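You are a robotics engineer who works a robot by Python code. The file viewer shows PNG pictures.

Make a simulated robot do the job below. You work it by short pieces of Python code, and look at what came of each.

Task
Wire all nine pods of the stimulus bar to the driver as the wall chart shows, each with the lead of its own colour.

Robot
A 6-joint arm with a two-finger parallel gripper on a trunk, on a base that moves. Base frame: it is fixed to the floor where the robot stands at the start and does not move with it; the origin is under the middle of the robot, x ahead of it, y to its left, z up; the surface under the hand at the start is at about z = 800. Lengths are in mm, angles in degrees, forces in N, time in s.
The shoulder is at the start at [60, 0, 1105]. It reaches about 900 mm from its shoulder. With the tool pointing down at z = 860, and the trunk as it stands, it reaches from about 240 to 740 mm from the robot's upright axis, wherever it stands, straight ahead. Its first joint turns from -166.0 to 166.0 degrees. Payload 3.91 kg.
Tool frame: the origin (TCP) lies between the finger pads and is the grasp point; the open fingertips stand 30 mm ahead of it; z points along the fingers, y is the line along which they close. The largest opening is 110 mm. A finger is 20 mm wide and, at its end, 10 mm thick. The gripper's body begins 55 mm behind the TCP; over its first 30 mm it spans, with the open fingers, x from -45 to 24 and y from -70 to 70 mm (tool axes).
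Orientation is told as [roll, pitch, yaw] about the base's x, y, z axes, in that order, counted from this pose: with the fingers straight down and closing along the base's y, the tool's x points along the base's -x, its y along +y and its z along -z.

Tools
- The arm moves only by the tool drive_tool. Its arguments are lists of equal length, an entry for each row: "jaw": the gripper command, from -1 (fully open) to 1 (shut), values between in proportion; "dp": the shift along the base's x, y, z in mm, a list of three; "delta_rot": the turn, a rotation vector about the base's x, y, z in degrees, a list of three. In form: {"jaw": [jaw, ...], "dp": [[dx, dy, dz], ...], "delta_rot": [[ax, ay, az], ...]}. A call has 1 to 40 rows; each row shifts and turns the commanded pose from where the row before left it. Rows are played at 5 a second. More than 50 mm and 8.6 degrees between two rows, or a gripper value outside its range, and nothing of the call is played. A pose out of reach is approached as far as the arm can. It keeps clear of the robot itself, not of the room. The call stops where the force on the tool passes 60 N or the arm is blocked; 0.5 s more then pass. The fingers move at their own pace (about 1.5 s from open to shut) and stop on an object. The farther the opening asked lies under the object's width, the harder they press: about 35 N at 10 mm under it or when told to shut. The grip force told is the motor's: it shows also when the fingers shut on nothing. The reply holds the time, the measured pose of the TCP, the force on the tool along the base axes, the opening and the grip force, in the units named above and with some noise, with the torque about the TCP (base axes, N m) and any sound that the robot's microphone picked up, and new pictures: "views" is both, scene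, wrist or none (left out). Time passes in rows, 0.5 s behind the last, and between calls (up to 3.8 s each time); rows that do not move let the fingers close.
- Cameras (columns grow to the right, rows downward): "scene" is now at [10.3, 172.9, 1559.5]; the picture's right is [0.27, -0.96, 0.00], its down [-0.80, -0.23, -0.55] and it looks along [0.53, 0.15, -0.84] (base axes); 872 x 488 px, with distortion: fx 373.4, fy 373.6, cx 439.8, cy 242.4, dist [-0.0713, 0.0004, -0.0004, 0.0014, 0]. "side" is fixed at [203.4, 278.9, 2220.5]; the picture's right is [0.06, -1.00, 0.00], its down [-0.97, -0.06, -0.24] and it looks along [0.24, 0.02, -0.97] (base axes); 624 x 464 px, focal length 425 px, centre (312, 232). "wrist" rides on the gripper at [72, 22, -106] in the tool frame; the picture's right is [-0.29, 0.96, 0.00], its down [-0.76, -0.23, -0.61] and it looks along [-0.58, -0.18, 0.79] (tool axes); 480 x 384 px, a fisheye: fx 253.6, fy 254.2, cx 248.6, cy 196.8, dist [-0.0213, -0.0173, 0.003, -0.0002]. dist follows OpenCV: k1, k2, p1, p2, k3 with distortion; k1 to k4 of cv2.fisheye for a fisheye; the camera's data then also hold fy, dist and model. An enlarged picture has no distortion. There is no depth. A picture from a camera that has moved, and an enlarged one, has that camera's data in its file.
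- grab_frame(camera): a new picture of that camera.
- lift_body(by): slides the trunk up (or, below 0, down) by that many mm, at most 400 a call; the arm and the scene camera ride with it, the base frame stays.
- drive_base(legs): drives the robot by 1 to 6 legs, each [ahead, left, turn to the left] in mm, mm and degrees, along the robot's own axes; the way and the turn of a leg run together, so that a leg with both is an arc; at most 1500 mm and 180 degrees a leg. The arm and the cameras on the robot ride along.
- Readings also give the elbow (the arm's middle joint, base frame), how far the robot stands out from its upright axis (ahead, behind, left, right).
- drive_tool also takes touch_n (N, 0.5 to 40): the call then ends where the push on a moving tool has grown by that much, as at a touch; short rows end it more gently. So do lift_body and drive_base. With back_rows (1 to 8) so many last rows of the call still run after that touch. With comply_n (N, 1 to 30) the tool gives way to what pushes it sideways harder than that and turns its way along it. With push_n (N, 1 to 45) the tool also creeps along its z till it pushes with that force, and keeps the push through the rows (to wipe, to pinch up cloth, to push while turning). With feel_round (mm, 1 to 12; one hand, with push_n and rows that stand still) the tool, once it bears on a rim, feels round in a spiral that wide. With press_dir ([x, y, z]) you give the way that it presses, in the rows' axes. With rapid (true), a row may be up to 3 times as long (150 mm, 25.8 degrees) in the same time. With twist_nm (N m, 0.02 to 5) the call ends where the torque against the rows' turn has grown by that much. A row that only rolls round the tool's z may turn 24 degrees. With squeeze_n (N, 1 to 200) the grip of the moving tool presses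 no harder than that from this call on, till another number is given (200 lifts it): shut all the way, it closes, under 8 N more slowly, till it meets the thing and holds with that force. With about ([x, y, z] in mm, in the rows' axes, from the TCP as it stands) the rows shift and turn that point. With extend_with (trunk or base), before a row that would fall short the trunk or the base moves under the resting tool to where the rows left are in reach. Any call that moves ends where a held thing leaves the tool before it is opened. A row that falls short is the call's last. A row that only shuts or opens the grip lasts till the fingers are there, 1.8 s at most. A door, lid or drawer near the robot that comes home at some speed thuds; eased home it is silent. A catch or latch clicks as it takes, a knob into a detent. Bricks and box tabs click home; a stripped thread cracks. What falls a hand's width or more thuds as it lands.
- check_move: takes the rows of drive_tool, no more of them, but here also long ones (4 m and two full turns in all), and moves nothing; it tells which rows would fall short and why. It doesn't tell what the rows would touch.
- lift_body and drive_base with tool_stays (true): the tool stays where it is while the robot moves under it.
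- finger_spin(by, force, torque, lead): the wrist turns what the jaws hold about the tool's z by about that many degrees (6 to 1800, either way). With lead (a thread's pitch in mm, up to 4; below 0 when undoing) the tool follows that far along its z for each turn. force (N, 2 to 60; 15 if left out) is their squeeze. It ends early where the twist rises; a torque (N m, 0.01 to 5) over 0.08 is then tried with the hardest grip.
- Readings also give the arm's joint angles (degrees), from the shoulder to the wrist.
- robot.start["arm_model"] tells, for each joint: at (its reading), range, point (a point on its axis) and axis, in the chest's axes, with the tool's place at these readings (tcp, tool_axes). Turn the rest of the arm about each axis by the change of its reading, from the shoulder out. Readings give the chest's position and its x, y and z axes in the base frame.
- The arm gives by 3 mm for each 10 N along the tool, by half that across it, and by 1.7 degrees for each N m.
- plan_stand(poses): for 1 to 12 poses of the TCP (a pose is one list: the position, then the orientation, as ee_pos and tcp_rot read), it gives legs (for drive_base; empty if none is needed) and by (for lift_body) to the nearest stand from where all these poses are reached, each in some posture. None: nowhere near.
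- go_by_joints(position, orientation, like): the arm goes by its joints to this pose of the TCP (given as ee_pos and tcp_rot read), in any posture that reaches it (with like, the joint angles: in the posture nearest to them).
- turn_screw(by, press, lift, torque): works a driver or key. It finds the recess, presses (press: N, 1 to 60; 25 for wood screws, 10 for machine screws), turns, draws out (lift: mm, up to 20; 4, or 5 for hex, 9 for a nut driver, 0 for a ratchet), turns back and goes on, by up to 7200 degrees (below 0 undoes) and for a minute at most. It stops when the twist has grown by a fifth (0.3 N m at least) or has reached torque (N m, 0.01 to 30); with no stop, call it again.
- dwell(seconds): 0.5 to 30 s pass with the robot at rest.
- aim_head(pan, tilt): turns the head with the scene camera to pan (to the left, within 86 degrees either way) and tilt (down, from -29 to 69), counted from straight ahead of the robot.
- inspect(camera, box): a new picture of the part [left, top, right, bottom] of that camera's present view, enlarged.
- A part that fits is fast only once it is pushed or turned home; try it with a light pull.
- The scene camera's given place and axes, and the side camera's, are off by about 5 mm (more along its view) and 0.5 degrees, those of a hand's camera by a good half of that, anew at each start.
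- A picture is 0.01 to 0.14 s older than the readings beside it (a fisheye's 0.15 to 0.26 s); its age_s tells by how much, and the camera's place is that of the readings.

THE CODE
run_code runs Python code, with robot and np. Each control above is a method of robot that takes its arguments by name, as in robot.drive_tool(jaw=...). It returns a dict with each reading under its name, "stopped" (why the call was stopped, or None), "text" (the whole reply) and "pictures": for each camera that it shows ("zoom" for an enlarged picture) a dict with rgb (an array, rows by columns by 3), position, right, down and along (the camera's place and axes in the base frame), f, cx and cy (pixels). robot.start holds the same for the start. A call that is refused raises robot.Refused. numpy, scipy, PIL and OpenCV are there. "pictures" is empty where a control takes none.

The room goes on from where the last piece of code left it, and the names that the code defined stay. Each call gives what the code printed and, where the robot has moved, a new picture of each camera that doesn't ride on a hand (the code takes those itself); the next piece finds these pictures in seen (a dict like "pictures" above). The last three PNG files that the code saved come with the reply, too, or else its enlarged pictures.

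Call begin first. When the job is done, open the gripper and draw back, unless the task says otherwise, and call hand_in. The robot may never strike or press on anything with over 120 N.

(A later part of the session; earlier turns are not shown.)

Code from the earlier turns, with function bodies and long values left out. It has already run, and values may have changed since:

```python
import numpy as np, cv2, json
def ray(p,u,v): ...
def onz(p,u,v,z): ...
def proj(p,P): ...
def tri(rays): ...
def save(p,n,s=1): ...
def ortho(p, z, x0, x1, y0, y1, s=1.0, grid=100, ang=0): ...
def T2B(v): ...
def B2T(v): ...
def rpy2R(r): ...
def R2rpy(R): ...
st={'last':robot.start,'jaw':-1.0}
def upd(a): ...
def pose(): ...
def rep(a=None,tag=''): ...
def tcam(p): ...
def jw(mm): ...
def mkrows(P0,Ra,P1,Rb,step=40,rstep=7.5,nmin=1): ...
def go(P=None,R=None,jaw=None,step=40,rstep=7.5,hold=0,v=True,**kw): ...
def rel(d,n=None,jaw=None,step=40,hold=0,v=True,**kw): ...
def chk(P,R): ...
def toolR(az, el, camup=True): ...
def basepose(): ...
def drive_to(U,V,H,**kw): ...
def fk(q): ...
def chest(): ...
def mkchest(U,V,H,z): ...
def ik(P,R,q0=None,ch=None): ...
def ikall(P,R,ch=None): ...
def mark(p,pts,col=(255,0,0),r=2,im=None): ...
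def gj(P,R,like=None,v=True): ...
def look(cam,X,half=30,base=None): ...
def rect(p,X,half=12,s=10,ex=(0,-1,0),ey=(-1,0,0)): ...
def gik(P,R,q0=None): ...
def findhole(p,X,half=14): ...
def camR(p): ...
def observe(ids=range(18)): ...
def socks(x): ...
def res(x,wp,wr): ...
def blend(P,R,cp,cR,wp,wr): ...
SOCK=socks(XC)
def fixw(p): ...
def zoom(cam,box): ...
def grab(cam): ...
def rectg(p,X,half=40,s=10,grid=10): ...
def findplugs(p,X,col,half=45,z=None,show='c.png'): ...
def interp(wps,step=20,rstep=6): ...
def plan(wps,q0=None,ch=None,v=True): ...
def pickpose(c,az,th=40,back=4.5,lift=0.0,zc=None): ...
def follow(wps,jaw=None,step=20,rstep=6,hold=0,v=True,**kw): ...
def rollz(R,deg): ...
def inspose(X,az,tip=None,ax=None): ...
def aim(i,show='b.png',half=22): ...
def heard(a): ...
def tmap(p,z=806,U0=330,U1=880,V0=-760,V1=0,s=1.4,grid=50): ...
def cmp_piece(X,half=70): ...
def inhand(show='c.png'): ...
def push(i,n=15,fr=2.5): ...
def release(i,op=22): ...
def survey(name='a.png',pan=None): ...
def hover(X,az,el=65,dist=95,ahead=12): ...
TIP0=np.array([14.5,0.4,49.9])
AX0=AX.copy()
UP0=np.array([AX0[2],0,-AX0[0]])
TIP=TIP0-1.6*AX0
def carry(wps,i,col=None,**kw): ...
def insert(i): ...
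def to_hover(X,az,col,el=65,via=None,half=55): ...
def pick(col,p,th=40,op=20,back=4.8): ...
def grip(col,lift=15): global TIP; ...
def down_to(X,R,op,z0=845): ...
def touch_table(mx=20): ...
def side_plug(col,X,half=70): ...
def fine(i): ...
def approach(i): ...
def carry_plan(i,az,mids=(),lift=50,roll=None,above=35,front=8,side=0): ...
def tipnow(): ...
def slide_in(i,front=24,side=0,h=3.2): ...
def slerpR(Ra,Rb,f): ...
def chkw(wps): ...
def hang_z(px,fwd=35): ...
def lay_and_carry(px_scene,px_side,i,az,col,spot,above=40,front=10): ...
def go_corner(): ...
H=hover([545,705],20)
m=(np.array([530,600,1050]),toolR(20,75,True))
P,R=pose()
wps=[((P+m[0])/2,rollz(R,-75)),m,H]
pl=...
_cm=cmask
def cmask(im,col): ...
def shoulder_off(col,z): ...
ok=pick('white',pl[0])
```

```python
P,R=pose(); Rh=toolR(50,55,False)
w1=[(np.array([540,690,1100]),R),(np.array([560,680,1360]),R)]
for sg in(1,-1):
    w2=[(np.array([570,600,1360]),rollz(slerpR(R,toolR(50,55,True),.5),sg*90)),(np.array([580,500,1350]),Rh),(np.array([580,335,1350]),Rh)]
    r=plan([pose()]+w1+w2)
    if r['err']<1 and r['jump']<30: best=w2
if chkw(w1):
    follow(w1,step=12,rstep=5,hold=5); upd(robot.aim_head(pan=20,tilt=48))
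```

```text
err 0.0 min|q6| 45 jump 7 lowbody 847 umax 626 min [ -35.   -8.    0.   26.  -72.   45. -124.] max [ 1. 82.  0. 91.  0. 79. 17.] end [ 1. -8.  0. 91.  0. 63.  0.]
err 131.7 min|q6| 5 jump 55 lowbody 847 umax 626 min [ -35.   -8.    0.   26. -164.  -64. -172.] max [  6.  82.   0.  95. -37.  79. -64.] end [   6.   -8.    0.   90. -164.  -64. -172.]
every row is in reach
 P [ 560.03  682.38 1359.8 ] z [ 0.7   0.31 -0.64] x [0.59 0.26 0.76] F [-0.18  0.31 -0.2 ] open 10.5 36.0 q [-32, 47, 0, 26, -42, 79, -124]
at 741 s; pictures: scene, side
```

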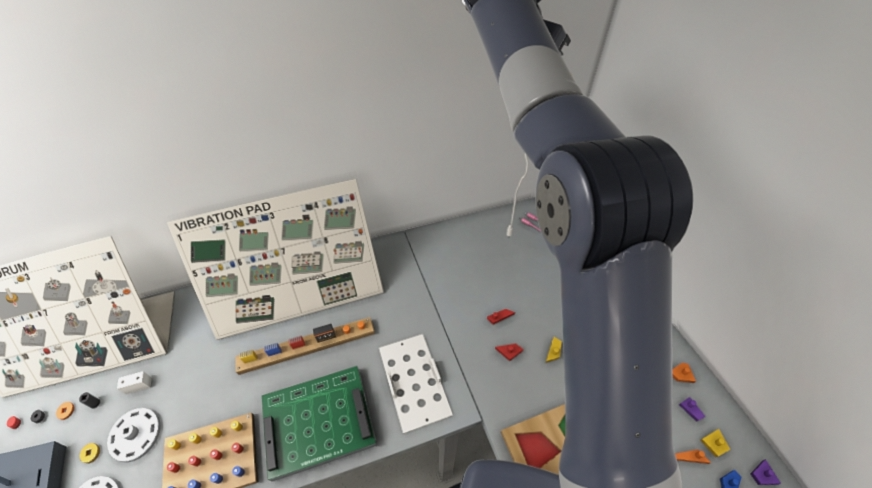

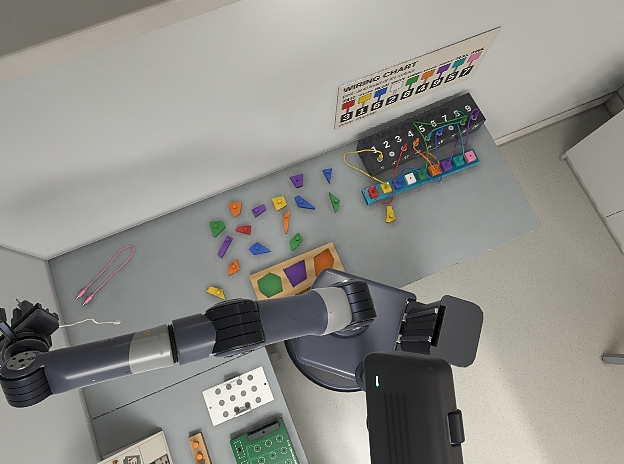

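```python
X,e=tri([ray(tcam(seen['scene']),509,237),ray(tcam(seen['side']),121,323)]); print(X,e)
def go_home():
    a=drive_to(0,-395,50); assert not a['stopped']
    p,h=basepose(); a=upd(robot.drive_base(legs=[[0,0,float(-h)]])); print(basepose(),a['stopped'])
    upd(robot.dwell(seconds=4)); rep(); upd(robot.aim_head(pan=0,tilt=42))
if X[2]>860 and chkw(best):
    follow(best,step=10,rstep=5,hold=5); go_home(); z=inhand('a.png'); print(shoulder_off('white',z))
```

```text
[555.21 680.44 917.6 ] [1.3738247502355965, 1.3738247502353929]
every row is in reach
 P [ 578.24  330.79 1351.6 ] z [ 0.37  0.43 -0.82] x [-0.52 -0.63 -0.57] F [-0.37  0.84  0.4 ] open 10.4 35.0 q [1, -9, 0, 91, 0, 63, 0]  
base (array([   7.37, -393.84]), 50.5) None
(array([   5.92, -390.37]), -2.0) None
 P [ 434.8  -413.13 1350.5 ] z [ 0.57 -0.03 -0.82] x [-0.82  0.03 -0.57] F [-0.25 -1.21  0.1 ] open 10.4 34.7 q [1, -9, 0, 91, 0, 63, 0]  
1.75
at 769 s; pictures: scene, side, a.png
```

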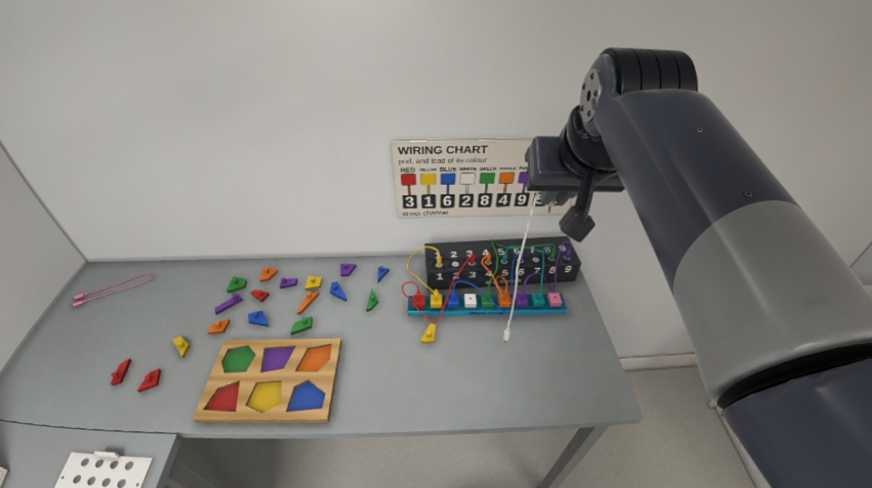

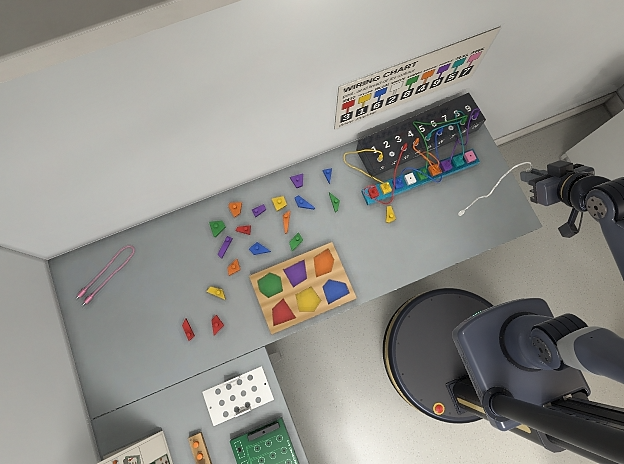

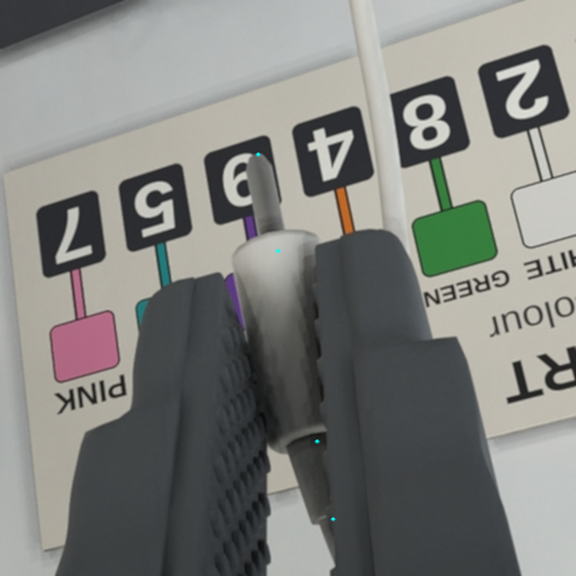

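```python
lay_and_carry((505,341),(459,215),3,-22,'white',(440,-440),above=35,front=38)
```

```text
[ 476.12 -397.09  944.38] [2.9443966348644506, 2.94439663486468] [  41.23   16.08 -406.12]
 P [ 396.96 -454.36 1307.3 ] z [ 0.57 -0.03 -0.82] x [-0.82  0.03 -0.57] F [0.04 0.09 0.6 ] open 10.4 34.9 q [12, -14, 0, 95, 7, 65, -12]  
err 0.0 min|q6| 21 jump 14 lowbody 897 umax 684 min [-15. -14.   0.  84. -84.  21. -15.] max [ 12.  59.   0. 113.   8.  64. 111.] end [-14.  59.   0.  84. -84.  21. 111.]
 P [ 613.75 -345.04  926.6 ] z [ 0.6  -0.24 -0.76] x [-0.71  0.28 -0.64] F [-0.66 -0.68  0.  ] open 10.4 34.9 q [-15, 49, 0, 93, -82, 22, 109]  
shoulder 1.55
hole [ 671.4  -350.61  840.52] 0.95 tip [ 634.11 -352.74  877.06] off [ 37.3    2.13 -36.54] ax [ 0. -0. -1.]
at 788 s; pictures: scene, side, c.png, b.png, a.png
```

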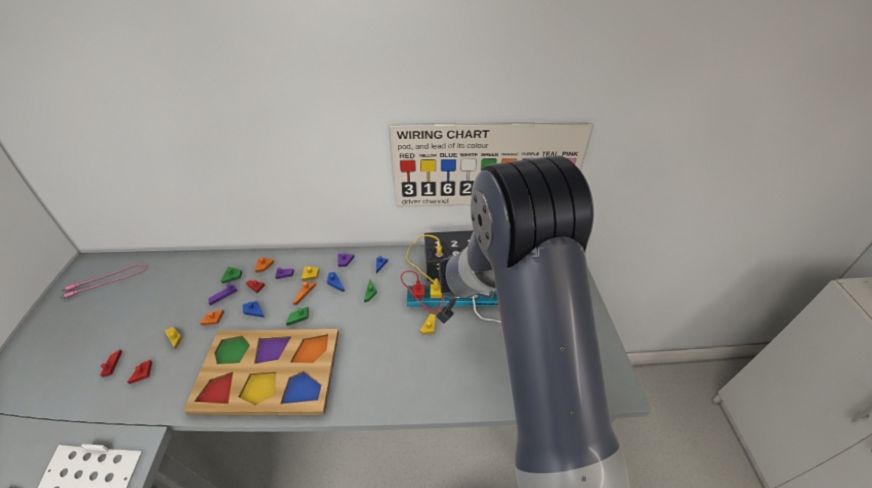

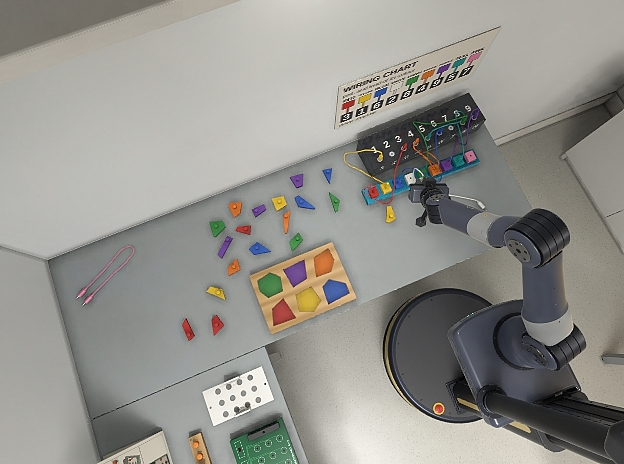

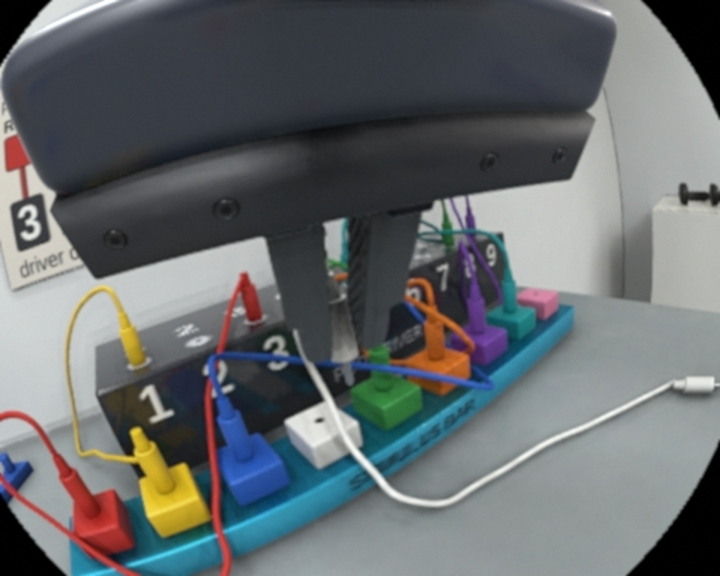

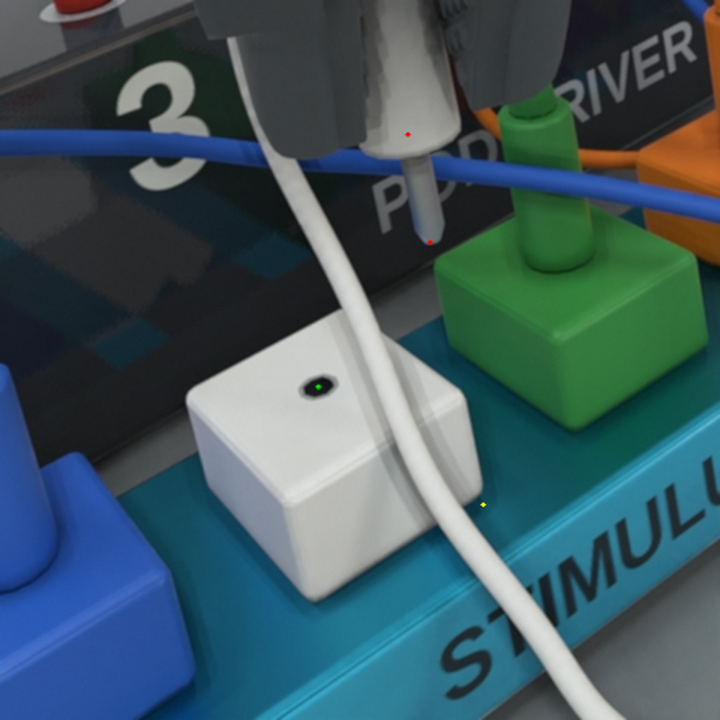

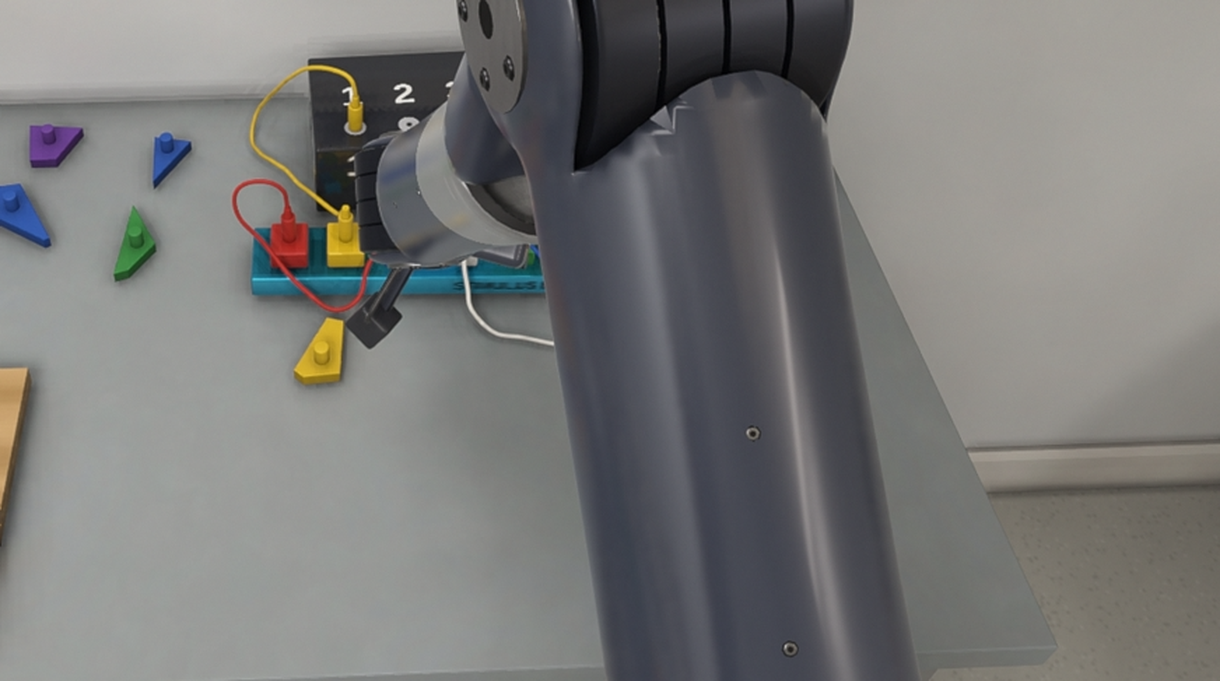

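```python
ok=slide_in(3,front=36,h=4); print(ok); aim(3,'b.png',40)
```

```text
P [ 617.54 -342.19  892.8 ] z [ 0.6  -0.24 -0.76] x [-0.71  0.28 -0.64] F [-0.49 -0.1   0.  ] open 10.4 35.3 q [-15, 54, 0, 92, -90, 22, 119]  
hole [ 671.83 -349.65  840.71] 0.95 tip [ 636.75 -349.64  843.28] off [35.07 -0.01 -2.58] ax [-0. -0. -1.]
 P [ 651.62 -342.27  890.8 ] z [ 0.6  -0.24 -0.76] x [-0.71  0.28 -0.64] F [0.13 0.27 0.6 ] open 10.4 35.2 q [-14, 57, 0, 85, -80, 22, 107]  
hole [ 672.03 -348.4   839.81] 0.94 tip [ 671.2  -349.15  842.06] off [ 0.83  0.75 -2.25] ax [ 0. -0. -1.]
True
hole [ 671.99 -348.44  839.77] 0.94 tip [ 671.2  -349.15  842.06] off [ 0.78  0.72 -2.29] ax [ 0. -0. -1.]
at 794 s; pictures: scene, side, c.png, a.png, b.png
```

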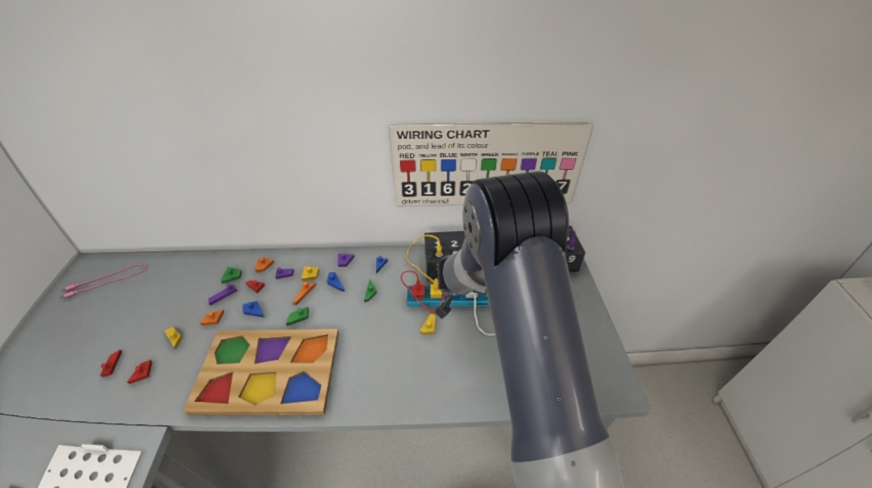

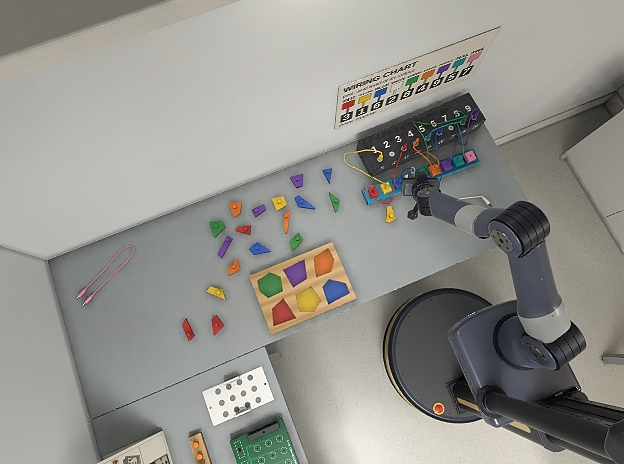

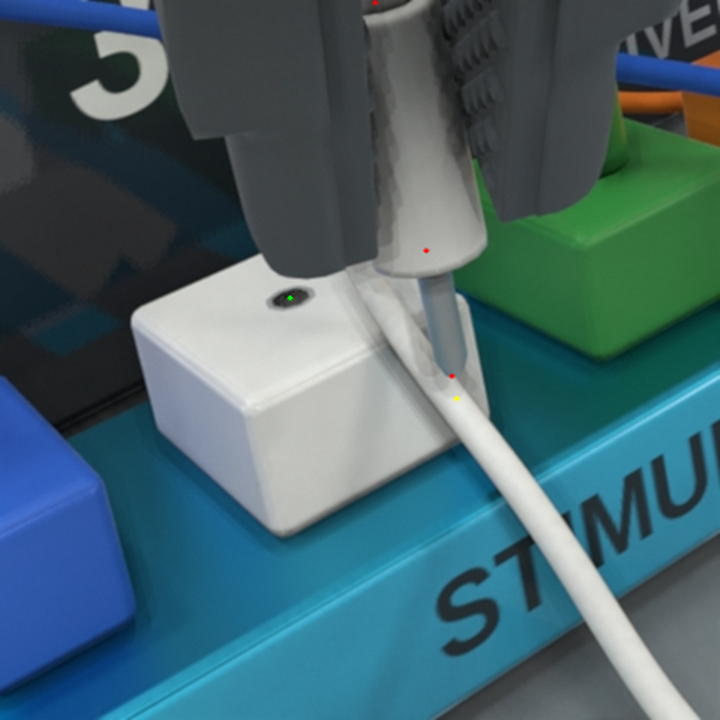

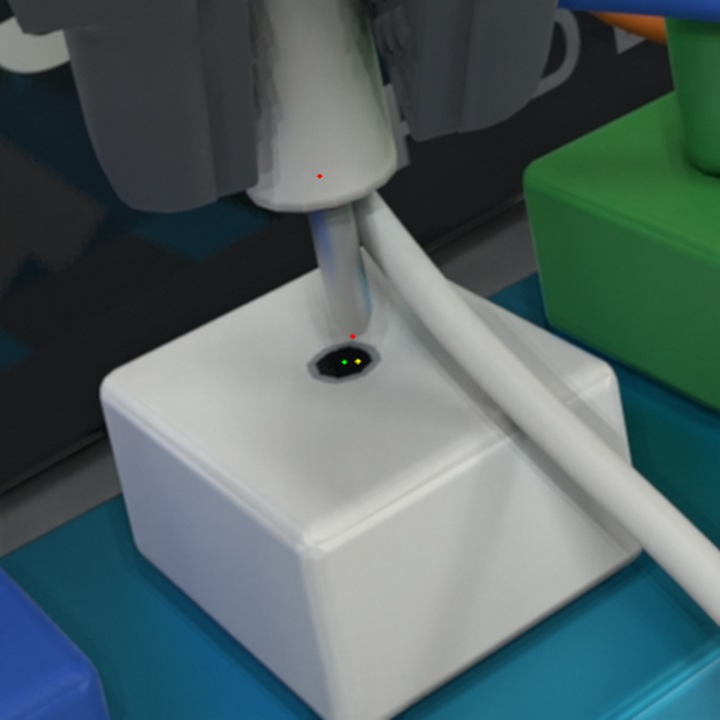

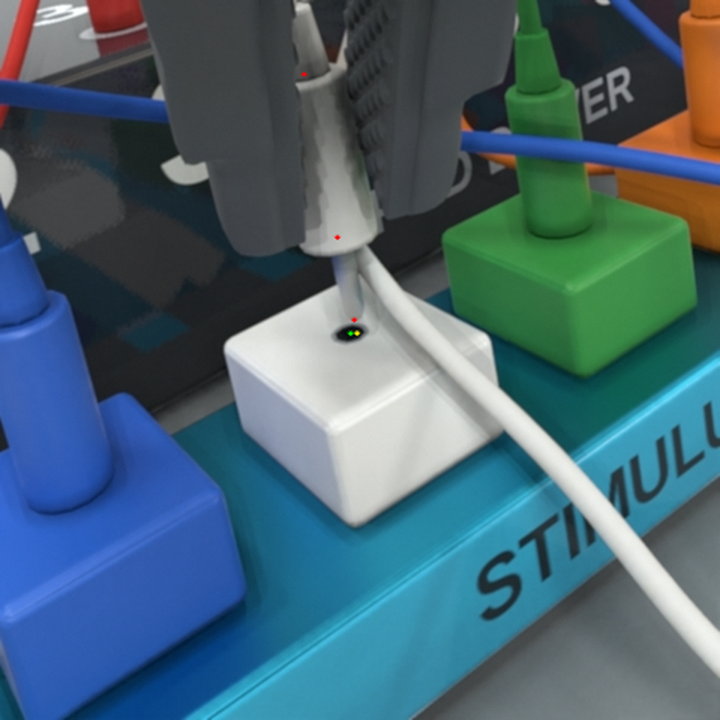

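```python
rel([0,-15,0],step=1.5,touch_n=2,hold=1); aim(3,'c.png',40)
d=SOCK[3]+[0,0,3]-tipnow(); rel(d,step=2,touch_n=3,hold=1)
ok=fine(3); print(ok); aim(3,'b.png',40)
```

```text
P [ 650.58 -358.17  892.4 ] z [ 0.6  -0.24 -0.76] x [-0.71  0.28 -0.64] F [-0.52 -0.64  0.  ] open 10.4 35.3 q [-12, 56, 0, 86, -83, 20, 108]  
hole [ 671.62 -351.02  841.19] 0.94 tip [ 670.44 -365.47  843.62] off [ 1.17 14.45 -2.43] ax [ 0. -0. -1.]
 P [ 650.73 -342.51  893.7 ] z [ 0.6  -0.24 -0.76] x [-0.71  0.28 -0.64] F [-0.02  0.89  0.5 ] open 10.4 34.5 q [-14, 57, 0, 85, -80, 22, 107]  
hole [ 672.28 -348.92  840.63] 0.96 tip [ 670.97 -350.1   844.28] off [ 1.31  1.17 -3.65] ax [ 0. -0. -1.]
hole [ 671.69 -349.55  840.23] 0.94 tip [ 672.7  -348.81  841.81] off [-1.01 -0.74 -1.58] ax [-0. -0. -1.]
True
hole [ 671.69 -349.55  840.23] 0.94 tip [ 672.7  -348.81  841.81] off [-1.01 -0.74 -1.58] ax [-0. -0. -1.]
at 799 s; pictures: scene, side, c.png, a.png, b.png
```

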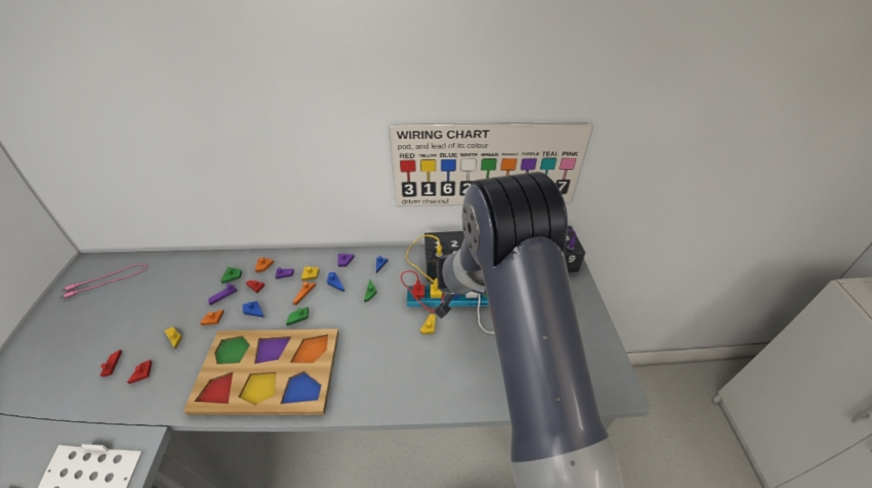

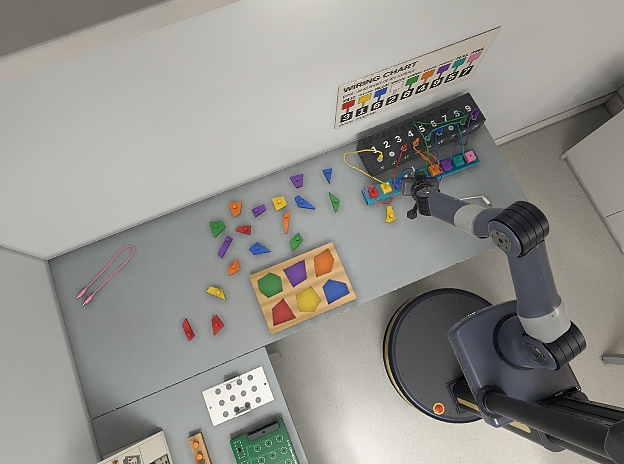

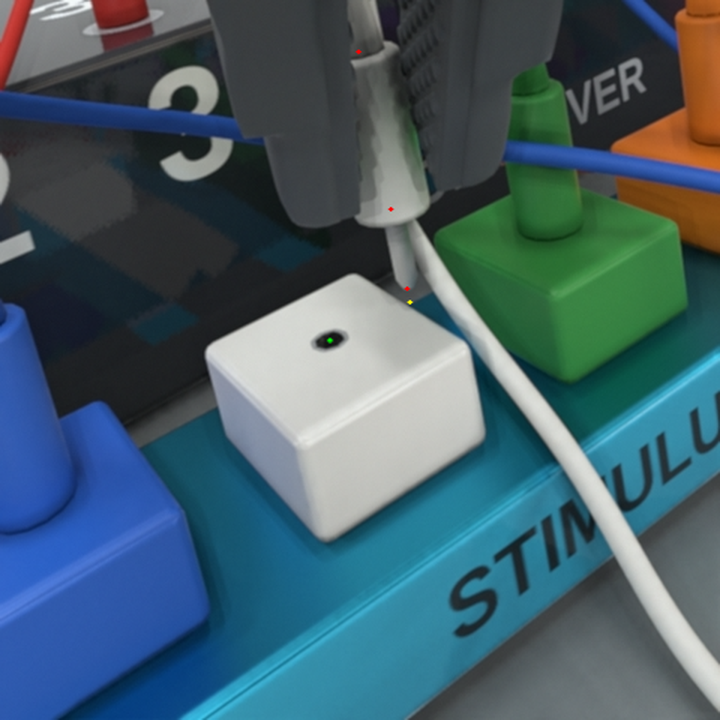

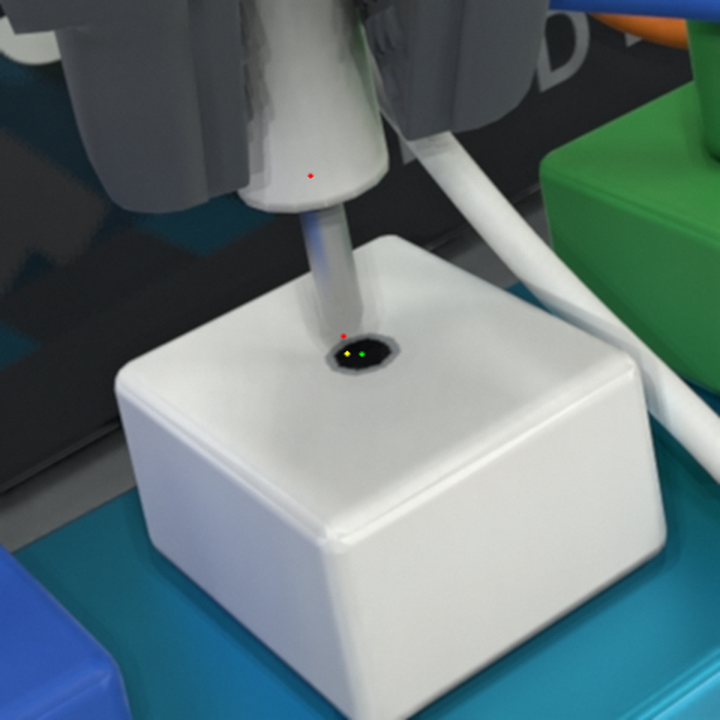

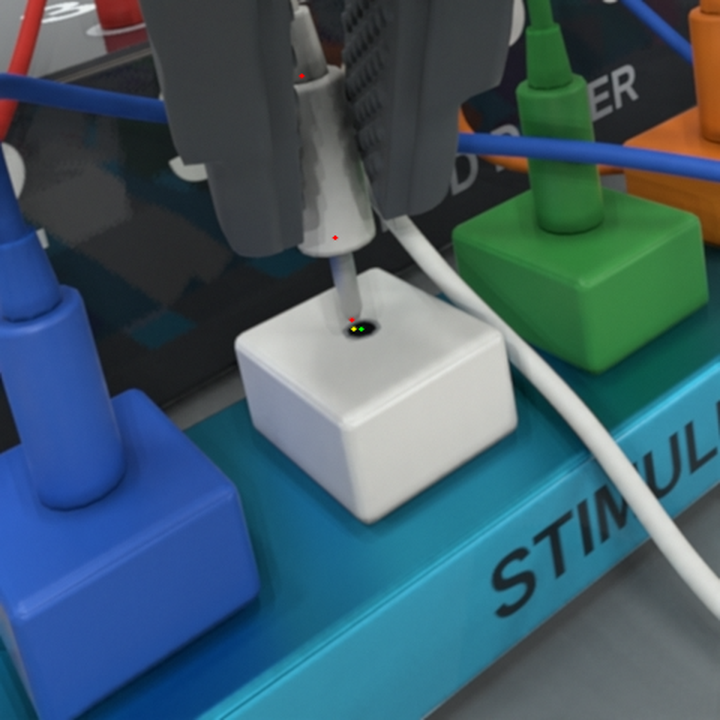

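```python
rel([-0.7,-0.6,0.5],hold=1,v=False)
ok=fine(3) and push(3); print(ok)
if ok: release(3)
```

```text
hole [ 671.5  -350.08  840.42] 0.95 tip [ 672.65 -349.04  841.86] off [-1.14 -1.04 -1.45] ax [ 0. -0. -1.]
hole [ 671.81 -350.29  841.03] 0.96 tip [ 671.54 -349.81  844.98] off [ 0.26 -0.47 -3.95] ax [-0. -0. -1.]
['mean force: [-0.62, 0.28, 5.89]', 'the tool went since the first touch: [-1.3, -0.1, -6.7]', 'heard: snap'] stopped in row 3: it sank and bears again, or is held from two sides; the commanded pose is now the measured one
depth [-0.83 -0.38 13.72] ax [ 0.04 -0.01 -1.  ] F [-1.3, -0.8, 2.1]
True
 P [ 622.47 -330.92  910.8 ] z [ 0.62 -0.25 -0.74] x [-0.69  0.27 -0.67] F [-0.62 -0.15 -0.2 ] open 22.4 0.0 q [-17, 52, 0, 91, -89, 24, 118]  
[]
at 807 s; pictures: scene, side, a.png, b.png, c.png
```

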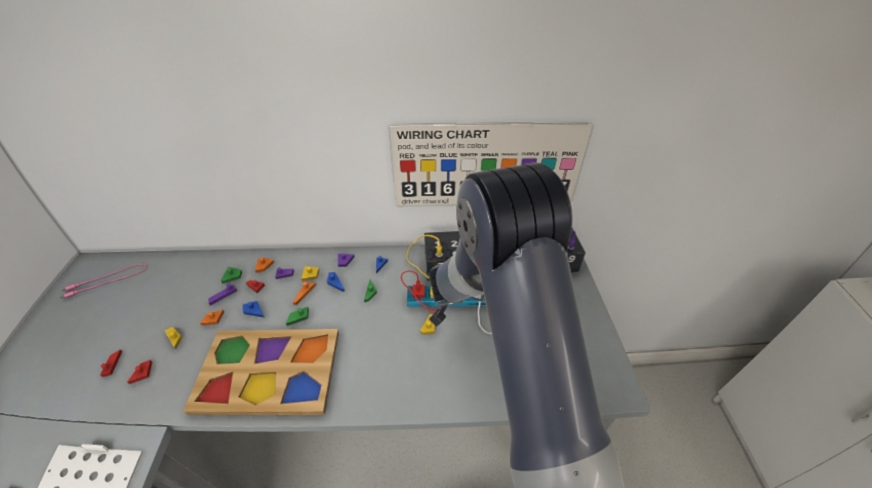

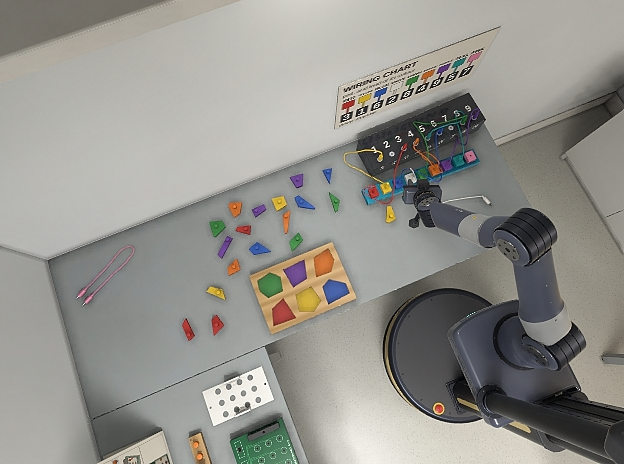

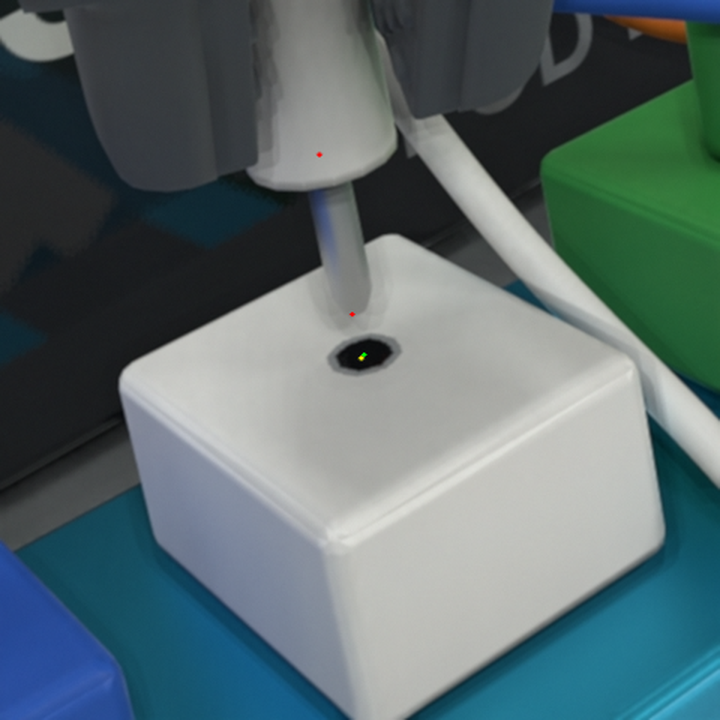

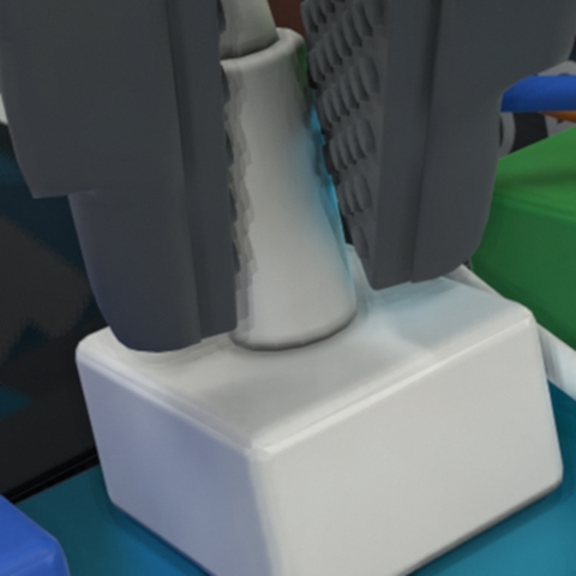

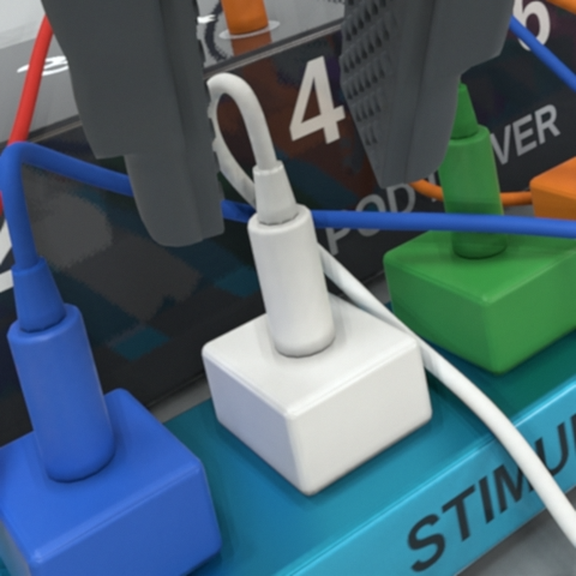

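```python
sd=grab('side'); X=onz(sd,487,201,806); print(X)
pl=to_hover(X,-150,'white'); pl=[o for o in pl if 24<o['L']<29 and 10.5<o['W']<13]; print(pl)
```

```text
[ 505.38 -574.8   806.  ]
err 0.0 min|q6| 21 jump 28 lowbody 928 umax 656 min [-18.  42.   0.  60. -90.  21. -34.] max [  9.  64.   0.  99.  -9.  83. 119.] end [  9.  64.   0.  61. -17.  75. -34.]
plug [ 503.13 -572.24  806.  ] az -162.2 L 25.5 W 11.1
[{'c': array([ 503.13, -572.24,  806.  ]), 'az': -162.22276501114794, 'L': np.float64(25.46751223714066), 'W': 11.076198592736883}]
at 812 s; pictures: scene, side, a.png, c.png
```

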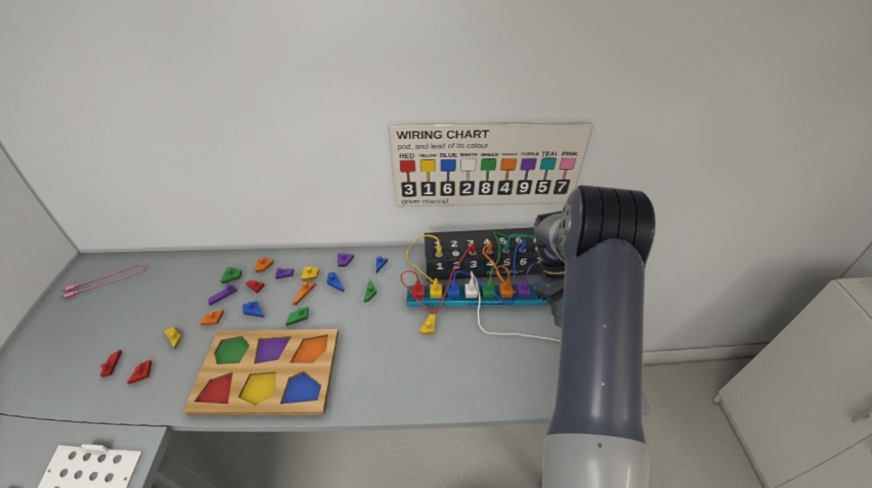

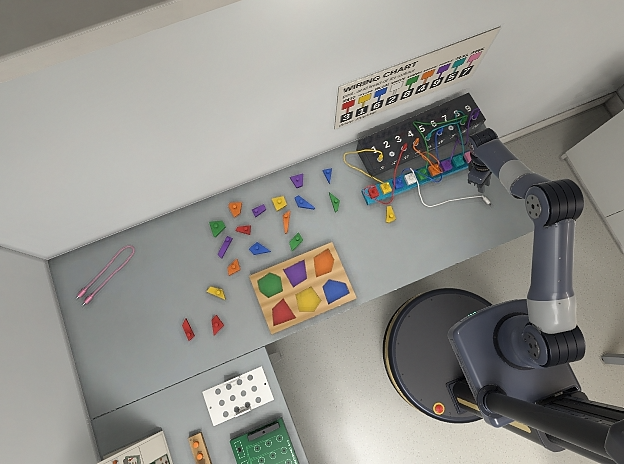

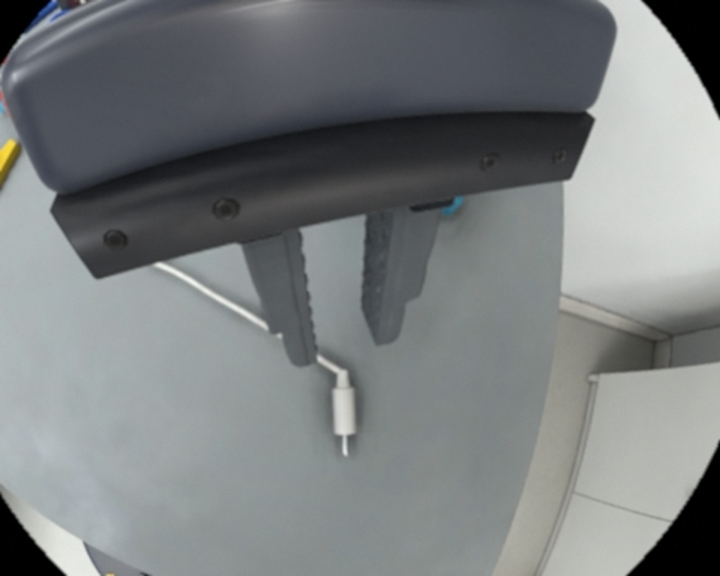

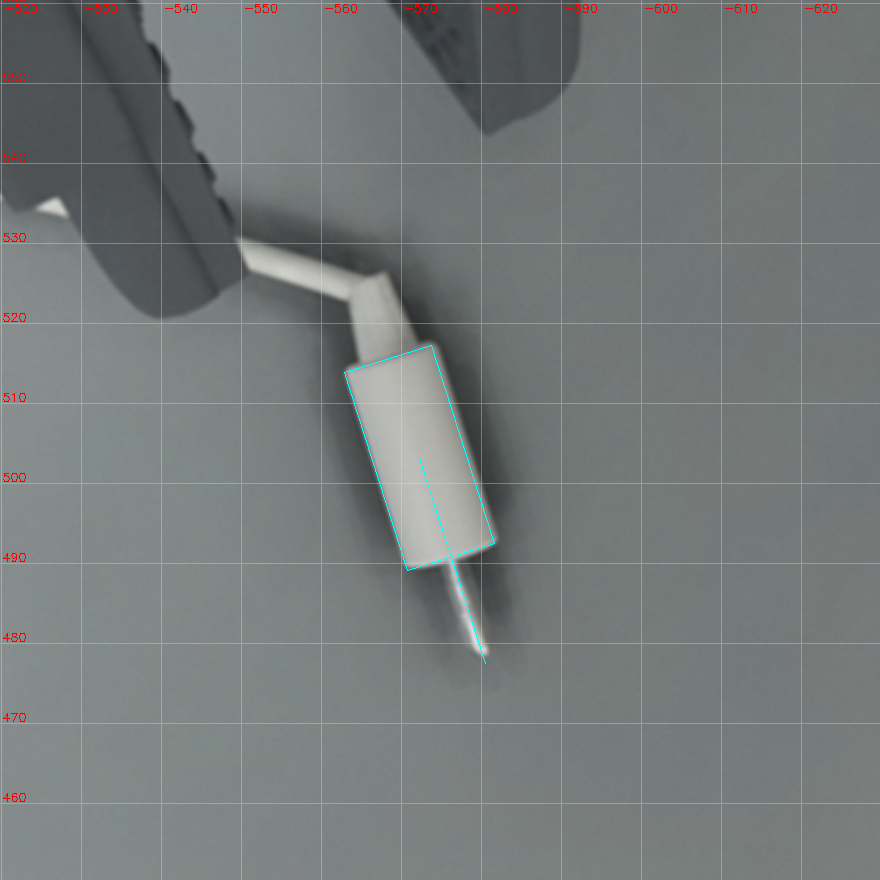

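```python
import inspect as _i
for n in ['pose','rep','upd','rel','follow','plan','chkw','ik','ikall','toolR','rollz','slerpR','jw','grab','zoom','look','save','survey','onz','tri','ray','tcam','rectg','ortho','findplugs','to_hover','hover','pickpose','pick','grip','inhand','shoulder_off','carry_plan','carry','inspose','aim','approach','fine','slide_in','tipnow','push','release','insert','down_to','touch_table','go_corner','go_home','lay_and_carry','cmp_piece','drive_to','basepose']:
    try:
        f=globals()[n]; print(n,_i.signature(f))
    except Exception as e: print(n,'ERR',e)
print(pose()); print(pl[0]); print(np.round(SOCK,1))
survey('s0')
```

```text
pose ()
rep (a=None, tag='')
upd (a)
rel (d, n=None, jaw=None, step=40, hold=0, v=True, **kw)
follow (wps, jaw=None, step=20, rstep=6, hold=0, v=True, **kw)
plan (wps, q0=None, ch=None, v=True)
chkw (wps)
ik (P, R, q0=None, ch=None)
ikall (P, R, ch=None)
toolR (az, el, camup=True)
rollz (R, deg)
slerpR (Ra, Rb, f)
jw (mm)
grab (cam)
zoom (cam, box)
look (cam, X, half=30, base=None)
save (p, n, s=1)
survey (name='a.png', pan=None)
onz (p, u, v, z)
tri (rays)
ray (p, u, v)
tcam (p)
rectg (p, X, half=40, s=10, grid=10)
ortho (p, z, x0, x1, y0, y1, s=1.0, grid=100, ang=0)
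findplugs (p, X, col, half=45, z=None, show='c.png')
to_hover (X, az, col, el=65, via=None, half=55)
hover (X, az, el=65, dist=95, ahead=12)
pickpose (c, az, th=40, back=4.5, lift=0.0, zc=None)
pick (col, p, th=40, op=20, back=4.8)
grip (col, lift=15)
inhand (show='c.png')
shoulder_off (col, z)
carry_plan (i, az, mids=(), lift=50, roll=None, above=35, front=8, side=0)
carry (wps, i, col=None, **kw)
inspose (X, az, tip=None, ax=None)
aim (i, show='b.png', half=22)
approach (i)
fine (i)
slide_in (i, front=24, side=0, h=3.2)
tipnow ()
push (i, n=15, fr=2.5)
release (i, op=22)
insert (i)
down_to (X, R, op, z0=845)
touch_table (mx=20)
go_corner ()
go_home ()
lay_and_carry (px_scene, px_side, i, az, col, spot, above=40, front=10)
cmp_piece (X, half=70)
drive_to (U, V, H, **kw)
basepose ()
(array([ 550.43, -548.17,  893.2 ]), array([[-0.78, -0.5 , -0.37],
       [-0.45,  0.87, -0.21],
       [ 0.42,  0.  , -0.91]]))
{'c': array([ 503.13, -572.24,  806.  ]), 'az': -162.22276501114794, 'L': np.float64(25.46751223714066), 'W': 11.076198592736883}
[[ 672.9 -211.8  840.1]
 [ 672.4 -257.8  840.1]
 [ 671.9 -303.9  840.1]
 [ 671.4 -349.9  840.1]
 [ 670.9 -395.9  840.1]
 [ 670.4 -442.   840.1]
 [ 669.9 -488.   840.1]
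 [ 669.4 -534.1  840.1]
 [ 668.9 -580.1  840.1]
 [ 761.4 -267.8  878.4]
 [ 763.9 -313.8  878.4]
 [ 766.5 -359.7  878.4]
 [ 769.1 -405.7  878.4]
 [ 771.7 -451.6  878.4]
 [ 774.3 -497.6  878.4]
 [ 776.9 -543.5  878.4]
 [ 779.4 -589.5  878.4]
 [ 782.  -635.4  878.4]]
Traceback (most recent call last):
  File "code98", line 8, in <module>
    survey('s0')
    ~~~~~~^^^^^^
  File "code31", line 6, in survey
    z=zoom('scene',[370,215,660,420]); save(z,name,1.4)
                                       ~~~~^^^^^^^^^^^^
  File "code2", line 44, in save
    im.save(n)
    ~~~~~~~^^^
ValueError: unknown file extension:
at 812 s; pictures: 1165_zoom.png
```

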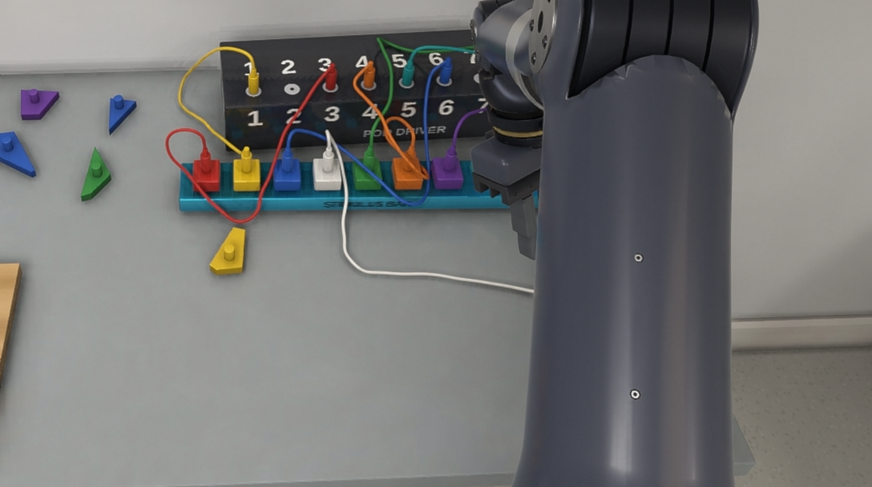

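```python
w=grab('wrist'); save(w,'a.png',2)
s=look('side',np.array([580,-480,810]),half=300); save(s,'b.png',1)
p=pl[0]
for th in (40,30,25):
    X,R=pickpose(p['c'],p['az'],th=th)[:2]
    print(th,np.round(X),np.round(R,2))
import dis
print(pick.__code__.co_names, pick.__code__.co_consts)
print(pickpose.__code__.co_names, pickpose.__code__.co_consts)
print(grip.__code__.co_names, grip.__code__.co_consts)
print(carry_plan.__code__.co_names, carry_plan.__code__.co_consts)
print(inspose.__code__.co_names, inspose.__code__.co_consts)
print(TIP if 'TIP' in globals() else None)
```

```text
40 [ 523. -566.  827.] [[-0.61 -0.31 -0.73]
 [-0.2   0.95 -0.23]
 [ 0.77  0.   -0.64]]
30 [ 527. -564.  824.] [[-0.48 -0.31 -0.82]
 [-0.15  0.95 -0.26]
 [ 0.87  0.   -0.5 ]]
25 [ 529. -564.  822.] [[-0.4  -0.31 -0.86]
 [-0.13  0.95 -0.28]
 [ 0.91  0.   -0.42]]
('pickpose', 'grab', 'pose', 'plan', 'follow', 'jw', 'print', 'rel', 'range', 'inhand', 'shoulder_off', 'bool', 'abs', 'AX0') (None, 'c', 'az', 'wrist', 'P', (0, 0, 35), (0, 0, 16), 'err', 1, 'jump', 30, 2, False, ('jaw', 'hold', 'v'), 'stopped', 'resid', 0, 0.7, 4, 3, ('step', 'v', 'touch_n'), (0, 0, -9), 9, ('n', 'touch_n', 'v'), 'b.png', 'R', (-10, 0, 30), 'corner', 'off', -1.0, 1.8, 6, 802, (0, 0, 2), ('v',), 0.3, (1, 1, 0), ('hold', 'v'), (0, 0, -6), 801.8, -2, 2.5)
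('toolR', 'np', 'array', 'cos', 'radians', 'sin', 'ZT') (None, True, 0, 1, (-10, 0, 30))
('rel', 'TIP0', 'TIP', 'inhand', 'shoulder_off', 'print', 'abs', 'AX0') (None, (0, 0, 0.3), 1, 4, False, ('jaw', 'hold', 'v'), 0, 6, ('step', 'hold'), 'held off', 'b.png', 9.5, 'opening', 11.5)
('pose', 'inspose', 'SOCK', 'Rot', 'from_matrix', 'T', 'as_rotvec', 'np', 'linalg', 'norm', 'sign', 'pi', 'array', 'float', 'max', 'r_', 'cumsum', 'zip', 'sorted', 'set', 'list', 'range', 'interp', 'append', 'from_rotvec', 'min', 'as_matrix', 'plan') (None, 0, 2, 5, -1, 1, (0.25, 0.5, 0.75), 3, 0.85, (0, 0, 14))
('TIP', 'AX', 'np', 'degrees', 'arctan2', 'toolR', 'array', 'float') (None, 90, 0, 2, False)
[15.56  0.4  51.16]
at 812 s; pictures: a.png, b.png
```

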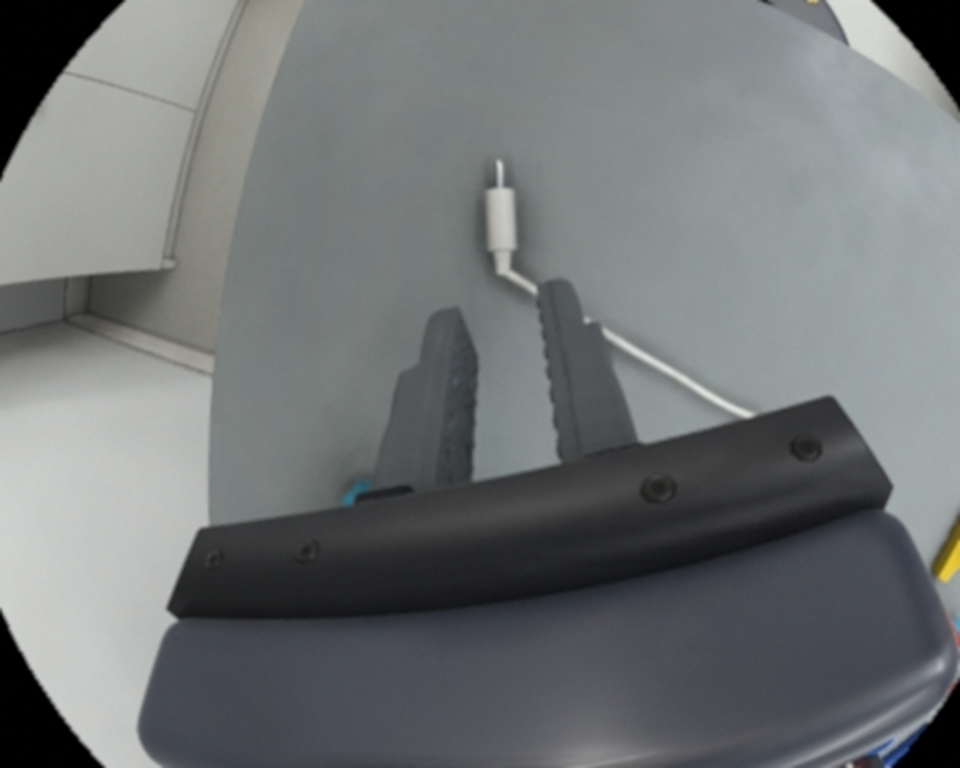

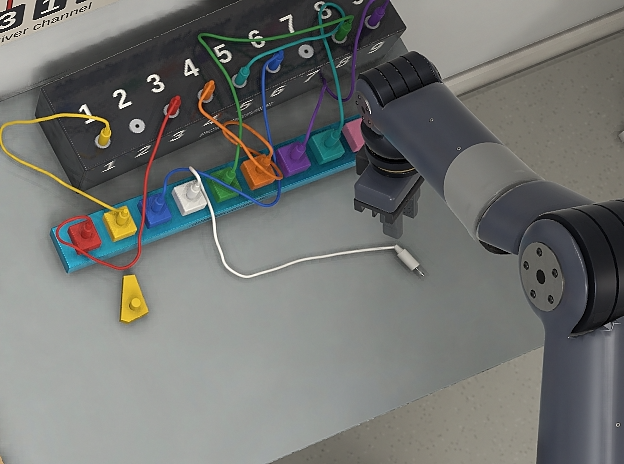

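```python
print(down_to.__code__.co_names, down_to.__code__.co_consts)
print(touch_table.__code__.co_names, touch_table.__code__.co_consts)
p=pl[0]; R=toolR(p['az'],90,True)
X=p['c'].copy()
wps=[(np.array([X[0],X[1],870.]),R),(np.array([X[0],X[1],845.]),R)]
r=plan([pose()]+wps); print(r['err'],r['jump'])
if r['err']<1 and r['jump']<30:
    follow(wps,jaw=jw(24),hold=2)
    w=grab('wrist'); save(w,'a.png',2)
    print(findplugs(w,X,'white',half=40))
```

```text
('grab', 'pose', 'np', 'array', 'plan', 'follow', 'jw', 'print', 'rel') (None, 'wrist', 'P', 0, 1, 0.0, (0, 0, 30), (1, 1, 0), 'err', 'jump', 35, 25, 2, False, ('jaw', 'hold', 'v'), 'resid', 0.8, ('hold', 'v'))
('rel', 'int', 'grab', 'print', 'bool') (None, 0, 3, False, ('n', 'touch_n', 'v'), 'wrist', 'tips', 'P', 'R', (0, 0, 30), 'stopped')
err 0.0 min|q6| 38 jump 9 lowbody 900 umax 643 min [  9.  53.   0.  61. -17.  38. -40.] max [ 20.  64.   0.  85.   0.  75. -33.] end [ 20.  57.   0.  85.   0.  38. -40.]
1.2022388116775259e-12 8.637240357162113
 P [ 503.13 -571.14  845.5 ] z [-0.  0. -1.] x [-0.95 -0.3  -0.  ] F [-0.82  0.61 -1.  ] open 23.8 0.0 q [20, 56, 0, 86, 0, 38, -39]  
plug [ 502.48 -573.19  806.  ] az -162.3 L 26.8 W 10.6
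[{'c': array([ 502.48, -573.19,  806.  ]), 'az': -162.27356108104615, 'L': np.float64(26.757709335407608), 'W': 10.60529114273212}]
at 814 s; pictures: scene, side, a.png, c.png
```

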